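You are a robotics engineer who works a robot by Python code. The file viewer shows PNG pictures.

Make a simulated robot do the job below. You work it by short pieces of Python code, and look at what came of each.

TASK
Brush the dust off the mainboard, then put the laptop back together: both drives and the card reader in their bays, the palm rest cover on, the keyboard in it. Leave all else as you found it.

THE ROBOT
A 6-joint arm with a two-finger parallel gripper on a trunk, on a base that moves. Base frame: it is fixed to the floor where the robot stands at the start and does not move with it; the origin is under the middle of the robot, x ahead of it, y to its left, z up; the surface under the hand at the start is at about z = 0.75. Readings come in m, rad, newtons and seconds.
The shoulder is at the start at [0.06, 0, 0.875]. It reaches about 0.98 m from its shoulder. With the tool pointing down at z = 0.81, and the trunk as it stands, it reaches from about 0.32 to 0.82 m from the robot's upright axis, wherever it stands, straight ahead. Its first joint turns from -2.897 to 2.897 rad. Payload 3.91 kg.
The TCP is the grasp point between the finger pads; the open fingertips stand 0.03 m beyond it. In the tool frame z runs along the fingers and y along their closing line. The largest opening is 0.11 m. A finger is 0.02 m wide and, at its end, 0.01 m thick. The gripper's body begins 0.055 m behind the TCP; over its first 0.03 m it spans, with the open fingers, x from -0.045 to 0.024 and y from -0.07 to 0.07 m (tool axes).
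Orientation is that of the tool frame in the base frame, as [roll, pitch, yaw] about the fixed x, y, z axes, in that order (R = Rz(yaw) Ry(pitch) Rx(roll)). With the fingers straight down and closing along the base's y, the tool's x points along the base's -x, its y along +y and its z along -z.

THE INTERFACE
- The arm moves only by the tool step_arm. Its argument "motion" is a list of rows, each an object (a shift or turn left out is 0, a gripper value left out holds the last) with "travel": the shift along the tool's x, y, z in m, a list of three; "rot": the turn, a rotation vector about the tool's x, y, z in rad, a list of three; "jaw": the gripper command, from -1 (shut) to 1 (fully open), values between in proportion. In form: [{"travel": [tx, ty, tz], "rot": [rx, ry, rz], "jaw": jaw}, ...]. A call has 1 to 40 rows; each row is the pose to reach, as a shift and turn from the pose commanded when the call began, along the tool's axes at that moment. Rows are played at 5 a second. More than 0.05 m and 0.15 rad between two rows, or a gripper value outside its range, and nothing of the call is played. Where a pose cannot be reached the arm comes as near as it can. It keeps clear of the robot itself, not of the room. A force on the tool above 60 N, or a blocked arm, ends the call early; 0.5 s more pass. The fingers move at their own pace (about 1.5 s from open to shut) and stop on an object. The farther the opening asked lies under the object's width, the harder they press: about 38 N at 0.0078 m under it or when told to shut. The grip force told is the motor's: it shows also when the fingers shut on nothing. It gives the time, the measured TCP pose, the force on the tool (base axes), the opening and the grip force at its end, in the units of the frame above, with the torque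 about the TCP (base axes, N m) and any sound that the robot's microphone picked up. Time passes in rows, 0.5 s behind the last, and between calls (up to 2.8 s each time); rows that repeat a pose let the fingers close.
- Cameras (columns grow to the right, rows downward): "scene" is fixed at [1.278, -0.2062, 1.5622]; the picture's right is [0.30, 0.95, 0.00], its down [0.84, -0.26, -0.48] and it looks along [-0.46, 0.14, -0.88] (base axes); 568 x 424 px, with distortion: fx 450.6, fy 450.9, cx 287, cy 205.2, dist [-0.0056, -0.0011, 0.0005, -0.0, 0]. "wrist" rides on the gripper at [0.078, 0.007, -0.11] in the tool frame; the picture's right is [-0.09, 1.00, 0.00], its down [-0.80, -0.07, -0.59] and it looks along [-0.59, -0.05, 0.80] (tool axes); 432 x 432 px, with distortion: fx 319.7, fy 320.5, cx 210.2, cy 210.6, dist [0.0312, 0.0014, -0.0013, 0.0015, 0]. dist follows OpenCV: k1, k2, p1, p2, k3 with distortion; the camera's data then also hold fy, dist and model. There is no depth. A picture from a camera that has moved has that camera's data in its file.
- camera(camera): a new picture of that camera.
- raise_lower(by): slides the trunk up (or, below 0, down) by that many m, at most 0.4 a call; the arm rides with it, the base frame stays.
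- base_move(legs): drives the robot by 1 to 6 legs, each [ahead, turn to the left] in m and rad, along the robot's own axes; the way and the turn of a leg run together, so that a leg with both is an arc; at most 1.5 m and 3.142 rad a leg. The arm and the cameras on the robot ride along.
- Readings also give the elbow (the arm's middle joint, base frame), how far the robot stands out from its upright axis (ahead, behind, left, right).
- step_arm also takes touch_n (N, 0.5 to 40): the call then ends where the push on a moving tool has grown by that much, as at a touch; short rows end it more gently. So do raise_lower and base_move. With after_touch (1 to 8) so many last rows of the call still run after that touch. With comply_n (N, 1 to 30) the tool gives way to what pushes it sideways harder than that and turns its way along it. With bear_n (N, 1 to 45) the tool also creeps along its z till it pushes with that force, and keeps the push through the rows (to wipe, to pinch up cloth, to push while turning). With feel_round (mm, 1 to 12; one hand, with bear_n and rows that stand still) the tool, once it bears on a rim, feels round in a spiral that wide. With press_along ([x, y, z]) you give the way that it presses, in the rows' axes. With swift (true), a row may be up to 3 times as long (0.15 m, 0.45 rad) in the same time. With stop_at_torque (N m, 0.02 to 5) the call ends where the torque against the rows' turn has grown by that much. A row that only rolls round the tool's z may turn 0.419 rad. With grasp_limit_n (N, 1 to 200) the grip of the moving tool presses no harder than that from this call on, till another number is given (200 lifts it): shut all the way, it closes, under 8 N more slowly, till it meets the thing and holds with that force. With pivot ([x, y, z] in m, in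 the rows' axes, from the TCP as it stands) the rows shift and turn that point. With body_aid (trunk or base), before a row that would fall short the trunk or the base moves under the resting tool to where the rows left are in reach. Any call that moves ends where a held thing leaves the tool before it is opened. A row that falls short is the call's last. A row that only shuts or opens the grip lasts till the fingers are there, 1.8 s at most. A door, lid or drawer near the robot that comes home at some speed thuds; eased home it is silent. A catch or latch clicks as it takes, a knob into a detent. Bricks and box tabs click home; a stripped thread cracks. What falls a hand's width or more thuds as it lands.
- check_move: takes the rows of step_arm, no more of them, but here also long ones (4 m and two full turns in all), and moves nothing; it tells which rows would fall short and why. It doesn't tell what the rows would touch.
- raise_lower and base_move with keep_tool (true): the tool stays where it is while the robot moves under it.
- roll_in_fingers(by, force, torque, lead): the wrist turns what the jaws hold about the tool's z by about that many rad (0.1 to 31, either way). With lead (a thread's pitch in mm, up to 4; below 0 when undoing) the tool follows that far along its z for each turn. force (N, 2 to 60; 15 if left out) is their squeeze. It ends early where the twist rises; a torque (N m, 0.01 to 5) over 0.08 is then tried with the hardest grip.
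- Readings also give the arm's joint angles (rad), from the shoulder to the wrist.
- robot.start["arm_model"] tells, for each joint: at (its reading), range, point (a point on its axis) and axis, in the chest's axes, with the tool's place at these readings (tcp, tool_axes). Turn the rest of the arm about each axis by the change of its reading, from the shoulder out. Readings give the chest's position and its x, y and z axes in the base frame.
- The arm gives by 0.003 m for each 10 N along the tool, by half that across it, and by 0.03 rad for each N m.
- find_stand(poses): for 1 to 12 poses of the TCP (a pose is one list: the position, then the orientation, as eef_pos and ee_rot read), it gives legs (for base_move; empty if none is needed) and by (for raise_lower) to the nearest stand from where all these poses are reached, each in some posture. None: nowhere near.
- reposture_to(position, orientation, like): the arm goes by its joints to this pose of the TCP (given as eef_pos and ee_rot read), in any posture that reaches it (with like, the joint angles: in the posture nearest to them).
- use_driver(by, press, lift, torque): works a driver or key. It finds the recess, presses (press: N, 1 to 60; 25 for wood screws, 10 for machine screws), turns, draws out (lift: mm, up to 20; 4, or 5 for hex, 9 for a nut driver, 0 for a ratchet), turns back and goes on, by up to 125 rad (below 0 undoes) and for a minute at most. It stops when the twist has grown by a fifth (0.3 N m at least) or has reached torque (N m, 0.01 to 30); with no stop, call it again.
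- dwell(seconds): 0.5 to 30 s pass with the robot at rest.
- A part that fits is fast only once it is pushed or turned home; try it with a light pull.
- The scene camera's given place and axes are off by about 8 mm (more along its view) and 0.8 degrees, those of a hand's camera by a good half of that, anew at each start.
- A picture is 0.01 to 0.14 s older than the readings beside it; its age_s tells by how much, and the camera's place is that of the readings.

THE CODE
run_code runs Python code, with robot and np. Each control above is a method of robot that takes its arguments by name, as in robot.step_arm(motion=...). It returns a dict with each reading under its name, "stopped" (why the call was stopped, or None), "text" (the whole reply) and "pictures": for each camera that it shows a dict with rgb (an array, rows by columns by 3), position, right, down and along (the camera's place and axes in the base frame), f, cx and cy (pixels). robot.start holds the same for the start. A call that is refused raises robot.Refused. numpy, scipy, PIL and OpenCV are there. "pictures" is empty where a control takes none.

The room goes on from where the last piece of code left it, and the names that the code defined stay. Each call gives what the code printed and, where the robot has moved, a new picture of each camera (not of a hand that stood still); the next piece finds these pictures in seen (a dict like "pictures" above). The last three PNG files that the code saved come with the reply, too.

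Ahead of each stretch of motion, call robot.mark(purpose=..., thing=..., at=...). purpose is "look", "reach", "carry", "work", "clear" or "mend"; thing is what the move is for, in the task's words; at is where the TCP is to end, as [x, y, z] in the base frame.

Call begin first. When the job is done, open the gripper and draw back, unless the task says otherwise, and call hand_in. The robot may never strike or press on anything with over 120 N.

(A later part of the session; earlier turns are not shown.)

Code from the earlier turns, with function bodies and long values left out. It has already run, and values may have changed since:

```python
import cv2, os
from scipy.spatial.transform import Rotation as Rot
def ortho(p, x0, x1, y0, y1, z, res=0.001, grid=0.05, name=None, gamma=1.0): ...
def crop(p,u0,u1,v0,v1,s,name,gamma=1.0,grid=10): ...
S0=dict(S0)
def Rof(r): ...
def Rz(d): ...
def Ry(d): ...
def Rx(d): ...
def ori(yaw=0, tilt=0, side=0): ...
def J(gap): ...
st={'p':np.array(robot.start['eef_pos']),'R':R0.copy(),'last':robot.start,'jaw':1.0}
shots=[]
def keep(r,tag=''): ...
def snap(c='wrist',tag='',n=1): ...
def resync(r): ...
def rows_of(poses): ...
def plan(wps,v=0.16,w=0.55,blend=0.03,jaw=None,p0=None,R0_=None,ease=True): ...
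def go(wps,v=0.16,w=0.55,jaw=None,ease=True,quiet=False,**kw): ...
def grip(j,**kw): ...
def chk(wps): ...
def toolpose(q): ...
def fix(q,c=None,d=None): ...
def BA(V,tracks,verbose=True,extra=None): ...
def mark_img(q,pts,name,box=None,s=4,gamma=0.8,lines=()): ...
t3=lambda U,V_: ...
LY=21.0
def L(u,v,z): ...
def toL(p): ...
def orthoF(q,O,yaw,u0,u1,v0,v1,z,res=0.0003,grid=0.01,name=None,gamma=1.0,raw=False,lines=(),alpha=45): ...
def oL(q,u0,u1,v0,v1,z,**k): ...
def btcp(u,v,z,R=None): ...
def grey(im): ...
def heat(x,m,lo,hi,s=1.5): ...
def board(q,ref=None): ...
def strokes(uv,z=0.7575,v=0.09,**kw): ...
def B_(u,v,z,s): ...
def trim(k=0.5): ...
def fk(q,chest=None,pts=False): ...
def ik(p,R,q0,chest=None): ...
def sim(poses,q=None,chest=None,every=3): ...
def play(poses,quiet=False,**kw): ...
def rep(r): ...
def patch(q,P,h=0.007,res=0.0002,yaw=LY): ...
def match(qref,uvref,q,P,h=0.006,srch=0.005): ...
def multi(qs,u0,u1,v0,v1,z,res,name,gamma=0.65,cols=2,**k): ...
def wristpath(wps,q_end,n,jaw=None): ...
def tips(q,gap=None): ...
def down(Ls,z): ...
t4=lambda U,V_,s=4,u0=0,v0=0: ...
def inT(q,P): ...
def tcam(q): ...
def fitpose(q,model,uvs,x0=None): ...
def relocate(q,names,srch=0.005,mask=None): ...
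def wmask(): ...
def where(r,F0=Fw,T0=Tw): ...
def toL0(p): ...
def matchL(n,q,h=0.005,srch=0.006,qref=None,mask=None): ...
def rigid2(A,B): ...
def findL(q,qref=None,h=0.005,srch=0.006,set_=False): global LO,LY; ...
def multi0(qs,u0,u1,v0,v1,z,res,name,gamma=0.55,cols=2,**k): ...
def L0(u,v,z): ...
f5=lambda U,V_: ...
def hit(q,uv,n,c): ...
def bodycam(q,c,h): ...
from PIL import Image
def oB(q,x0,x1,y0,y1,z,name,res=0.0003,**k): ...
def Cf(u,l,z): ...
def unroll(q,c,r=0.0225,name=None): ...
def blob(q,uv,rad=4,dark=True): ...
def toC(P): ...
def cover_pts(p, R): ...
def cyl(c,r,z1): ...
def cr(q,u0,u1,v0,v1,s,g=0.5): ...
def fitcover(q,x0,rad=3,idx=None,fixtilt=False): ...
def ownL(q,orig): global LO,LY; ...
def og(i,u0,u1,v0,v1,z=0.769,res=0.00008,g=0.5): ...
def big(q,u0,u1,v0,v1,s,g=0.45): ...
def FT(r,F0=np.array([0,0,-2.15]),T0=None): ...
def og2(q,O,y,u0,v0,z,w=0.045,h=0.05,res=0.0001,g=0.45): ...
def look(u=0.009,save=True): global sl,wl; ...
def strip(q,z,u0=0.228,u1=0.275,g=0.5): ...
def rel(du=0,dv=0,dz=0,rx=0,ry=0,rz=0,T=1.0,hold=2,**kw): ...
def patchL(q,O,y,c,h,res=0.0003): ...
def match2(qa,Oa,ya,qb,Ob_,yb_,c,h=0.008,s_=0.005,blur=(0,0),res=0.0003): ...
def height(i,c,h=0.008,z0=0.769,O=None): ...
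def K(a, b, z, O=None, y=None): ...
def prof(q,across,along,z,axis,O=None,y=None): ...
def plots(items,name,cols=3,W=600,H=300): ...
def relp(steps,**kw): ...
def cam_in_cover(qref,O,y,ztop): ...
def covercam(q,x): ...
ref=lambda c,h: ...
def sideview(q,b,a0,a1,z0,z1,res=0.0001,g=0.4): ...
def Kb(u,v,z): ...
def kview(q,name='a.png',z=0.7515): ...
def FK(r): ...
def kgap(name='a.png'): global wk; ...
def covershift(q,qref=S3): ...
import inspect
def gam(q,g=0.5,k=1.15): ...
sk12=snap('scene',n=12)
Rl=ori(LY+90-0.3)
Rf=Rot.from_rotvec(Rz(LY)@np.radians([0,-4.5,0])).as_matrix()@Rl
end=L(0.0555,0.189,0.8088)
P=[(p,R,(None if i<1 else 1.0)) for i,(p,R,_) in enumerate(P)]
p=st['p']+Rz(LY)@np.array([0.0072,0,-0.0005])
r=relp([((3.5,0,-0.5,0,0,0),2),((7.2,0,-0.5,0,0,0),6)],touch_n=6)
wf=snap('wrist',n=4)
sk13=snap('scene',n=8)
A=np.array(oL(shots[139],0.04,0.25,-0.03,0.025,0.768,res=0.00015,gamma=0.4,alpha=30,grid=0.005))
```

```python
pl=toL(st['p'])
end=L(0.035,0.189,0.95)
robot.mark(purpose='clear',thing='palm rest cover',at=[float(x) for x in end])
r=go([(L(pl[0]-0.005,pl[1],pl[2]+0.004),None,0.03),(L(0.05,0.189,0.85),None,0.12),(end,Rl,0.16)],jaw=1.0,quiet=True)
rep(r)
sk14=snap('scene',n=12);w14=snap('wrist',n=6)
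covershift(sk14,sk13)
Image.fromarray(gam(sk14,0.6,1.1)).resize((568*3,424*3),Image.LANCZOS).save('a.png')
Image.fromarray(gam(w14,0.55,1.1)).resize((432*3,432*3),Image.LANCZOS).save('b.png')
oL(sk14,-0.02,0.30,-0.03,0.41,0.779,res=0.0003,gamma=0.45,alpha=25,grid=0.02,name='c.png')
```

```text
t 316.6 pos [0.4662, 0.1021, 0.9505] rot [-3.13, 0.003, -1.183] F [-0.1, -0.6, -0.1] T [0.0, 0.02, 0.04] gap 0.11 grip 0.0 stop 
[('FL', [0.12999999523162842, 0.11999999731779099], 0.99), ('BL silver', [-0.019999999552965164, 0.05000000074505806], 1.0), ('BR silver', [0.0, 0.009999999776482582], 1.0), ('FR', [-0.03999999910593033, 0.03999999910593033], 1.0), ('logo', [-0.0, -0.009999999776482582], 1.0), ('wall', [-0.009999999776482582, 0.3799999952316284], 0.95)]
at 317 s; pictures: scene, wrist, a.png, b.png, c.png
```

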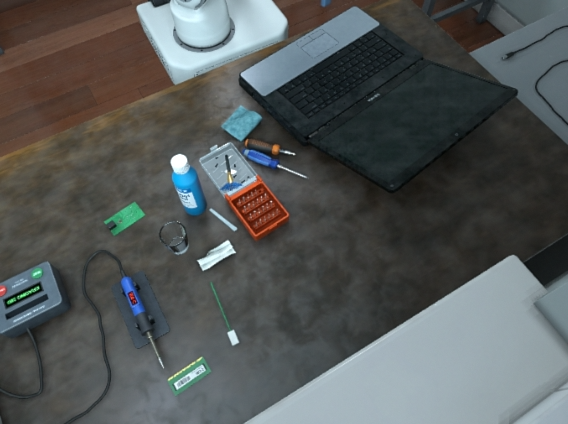

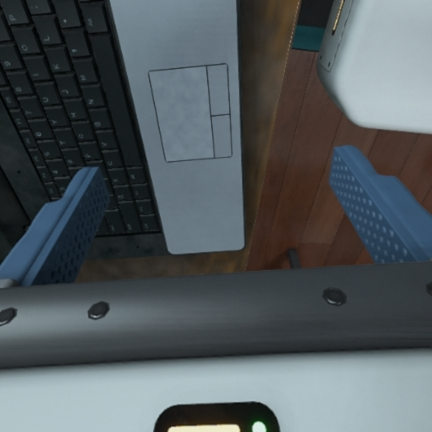

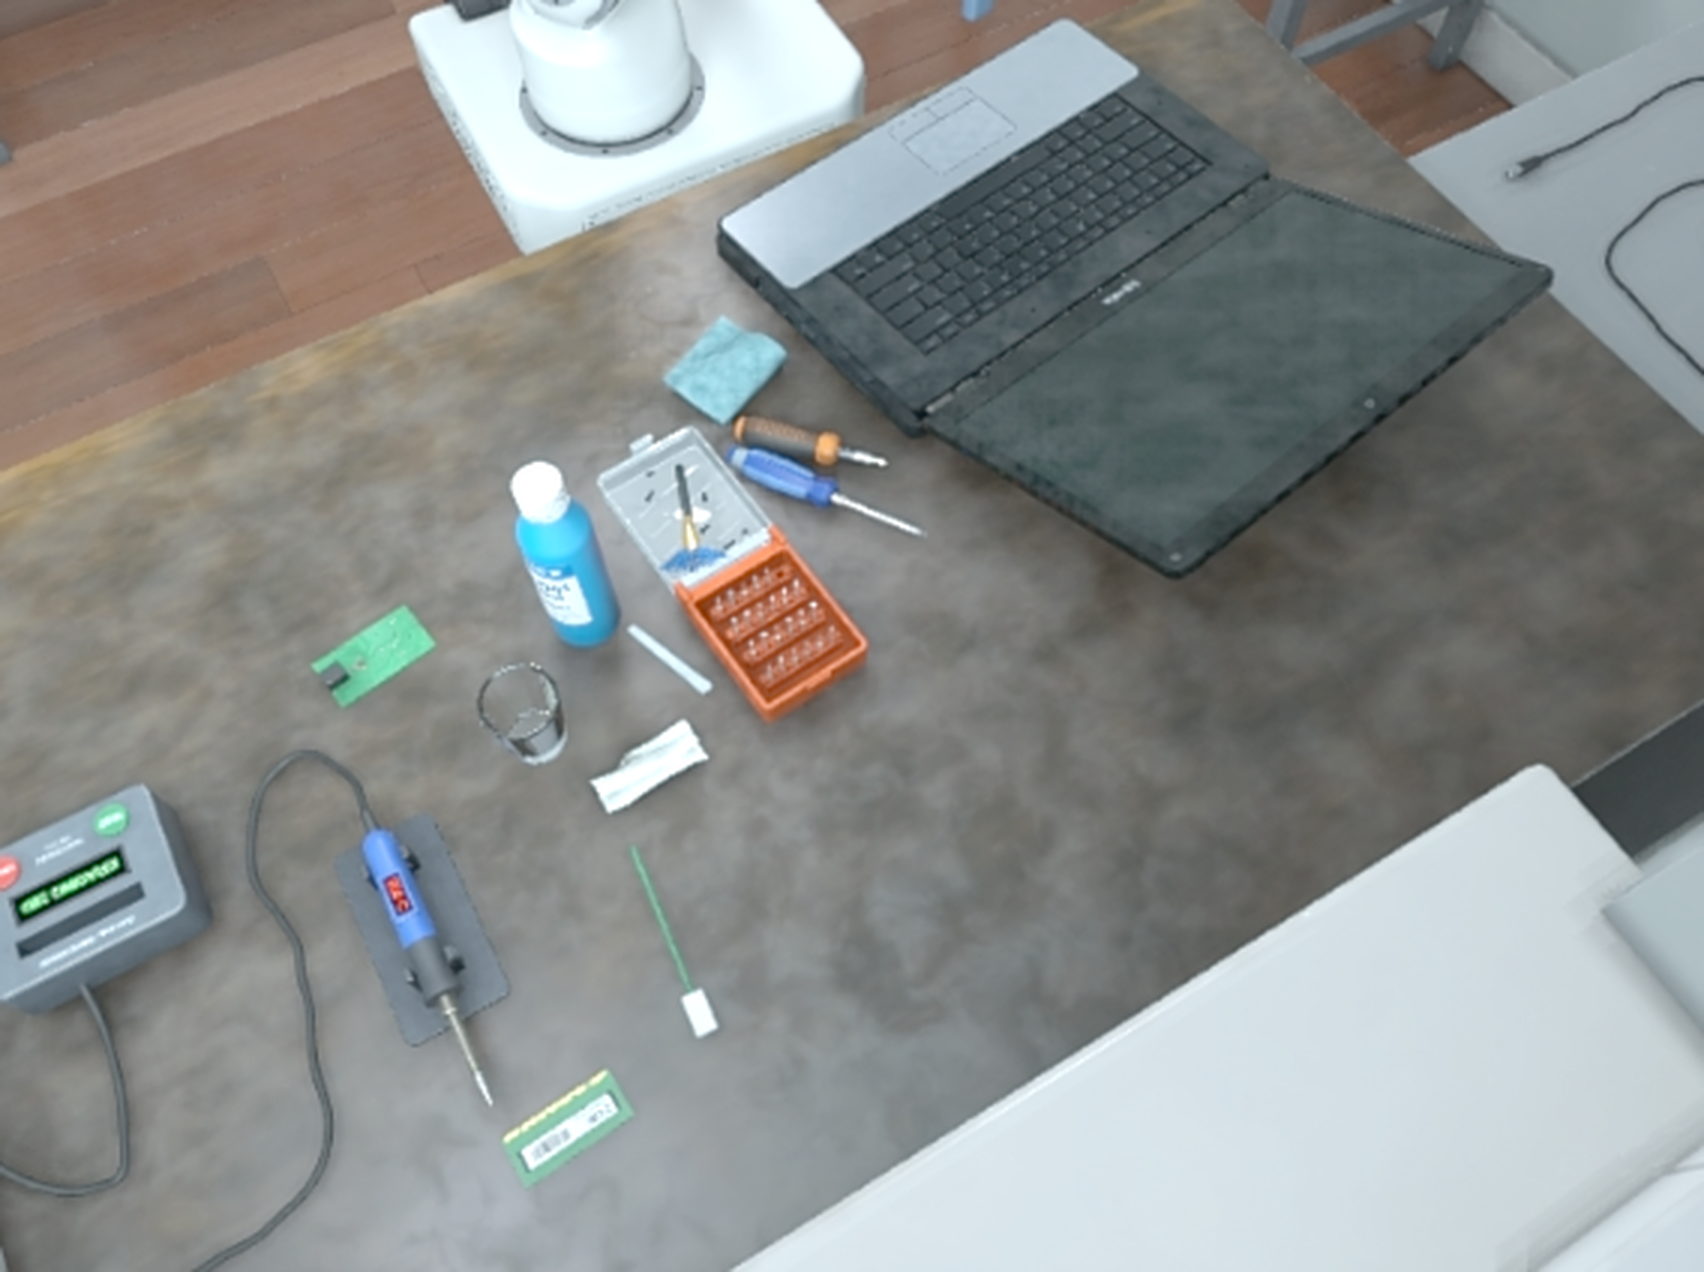

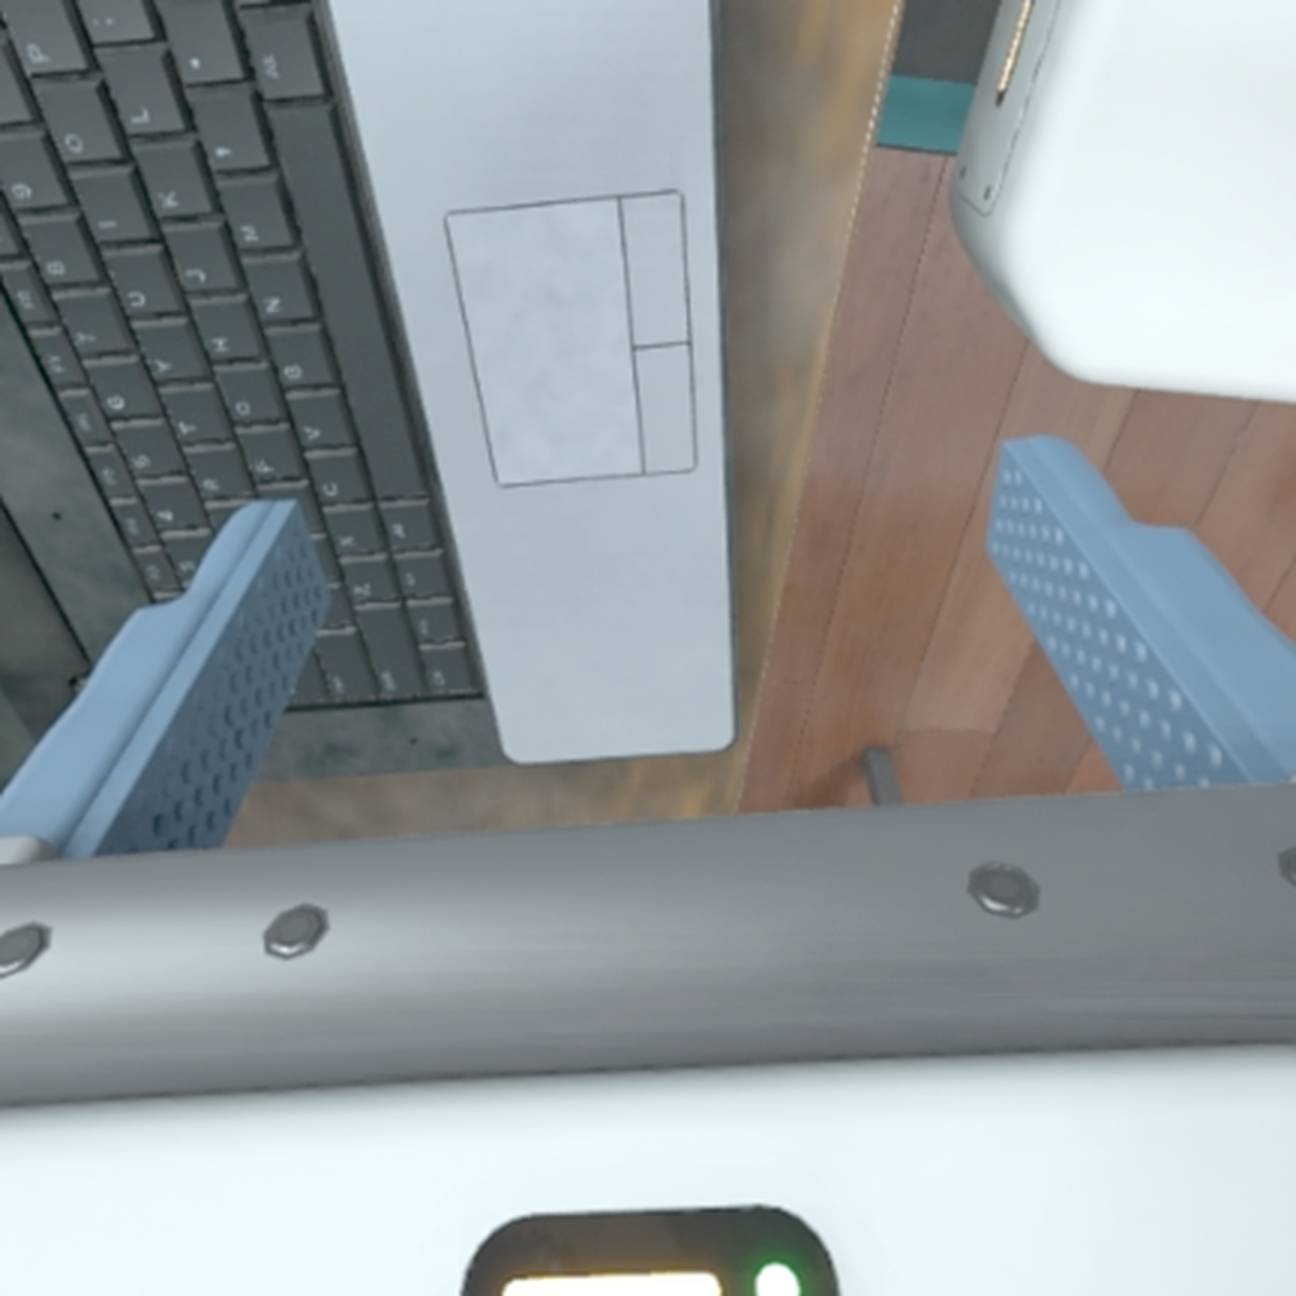

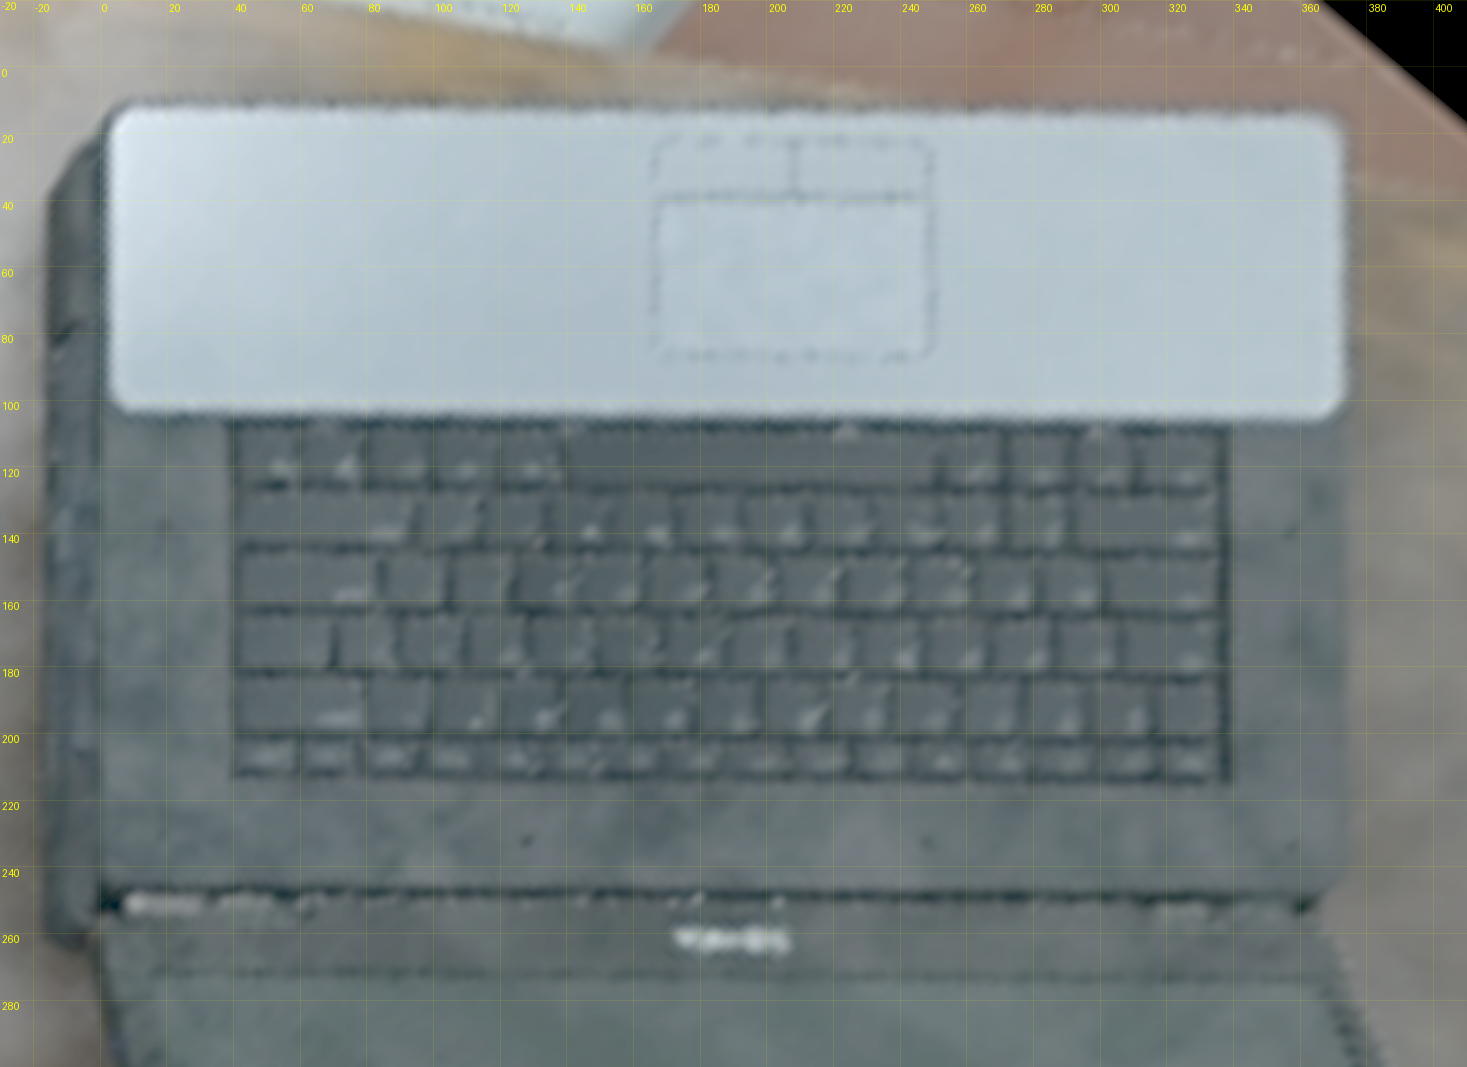

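```python
A=gam(S0,0.6,1.1)[95:280,150:320];B=gam(sk14,0.6,1.1)[95:280,150:320]
W=np.hstack([A,B]);Image.fromarray(W).resize((W.shape[1]*5,W.shape[0]*5),Image.LANCZOS).save('a.png')
g=lambda q:cv2.cvtColor(gam(q,0.6,1.1),cv2.COLOR_RGB2GRAY)
D=np.dstack([g(S0),g(sk14),g(sk14)]);Image.fromarray(D).resize((568*3,424*3),Image.LANCZOS).save('b.png')
```

```text
at 317 s; pictures: a.png, b.png
```

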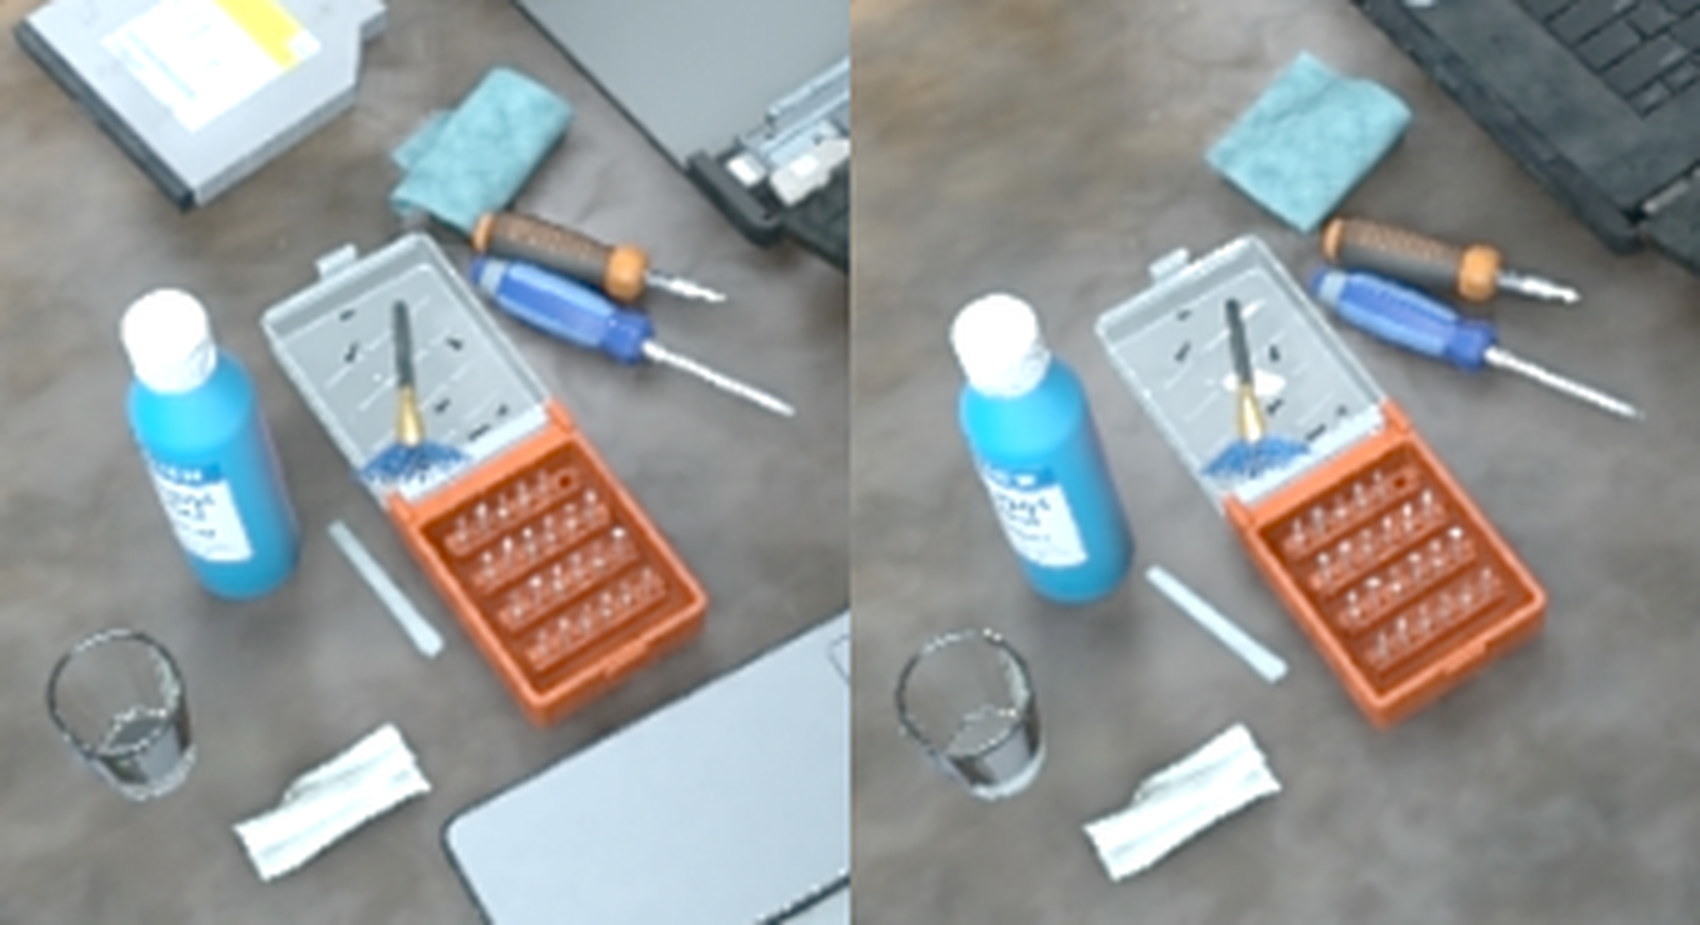

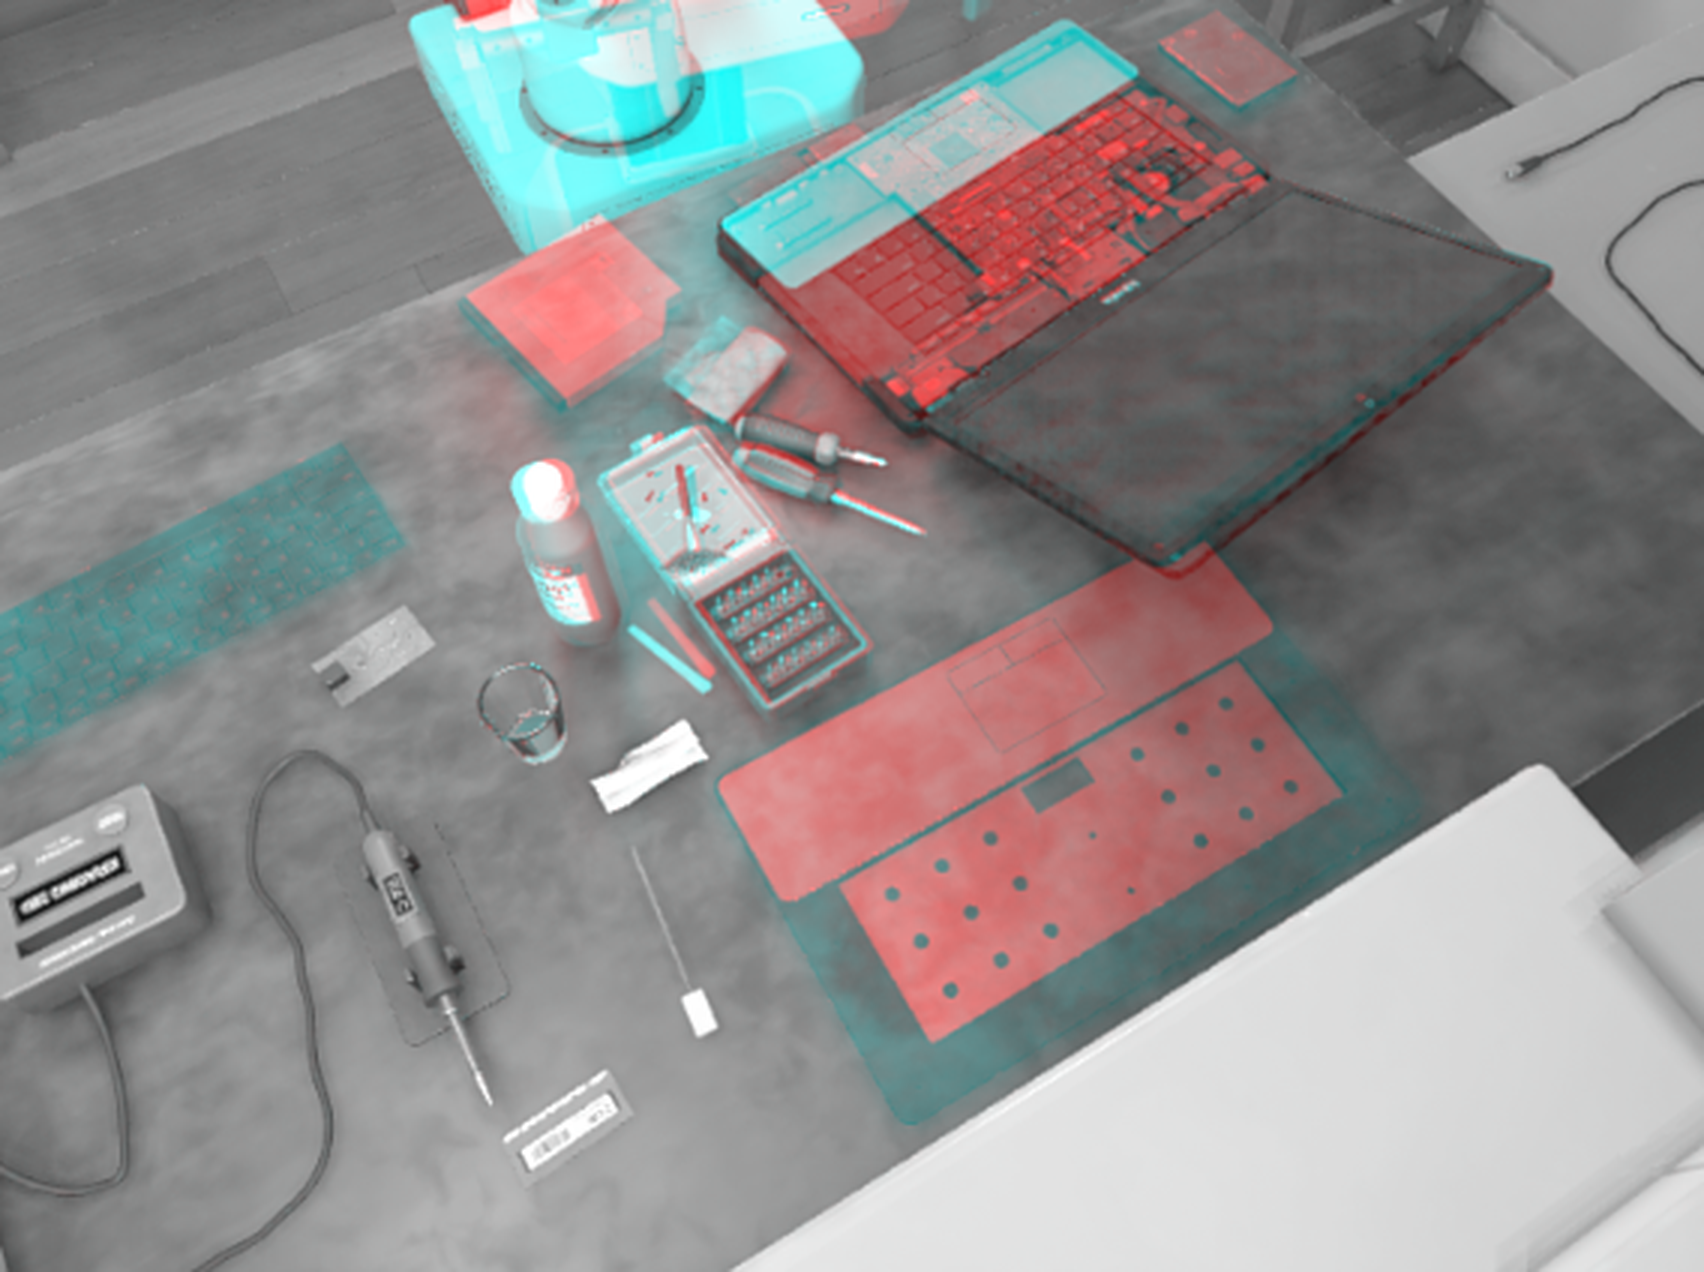

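Request:
hand_in()

```text
Handed in.
```

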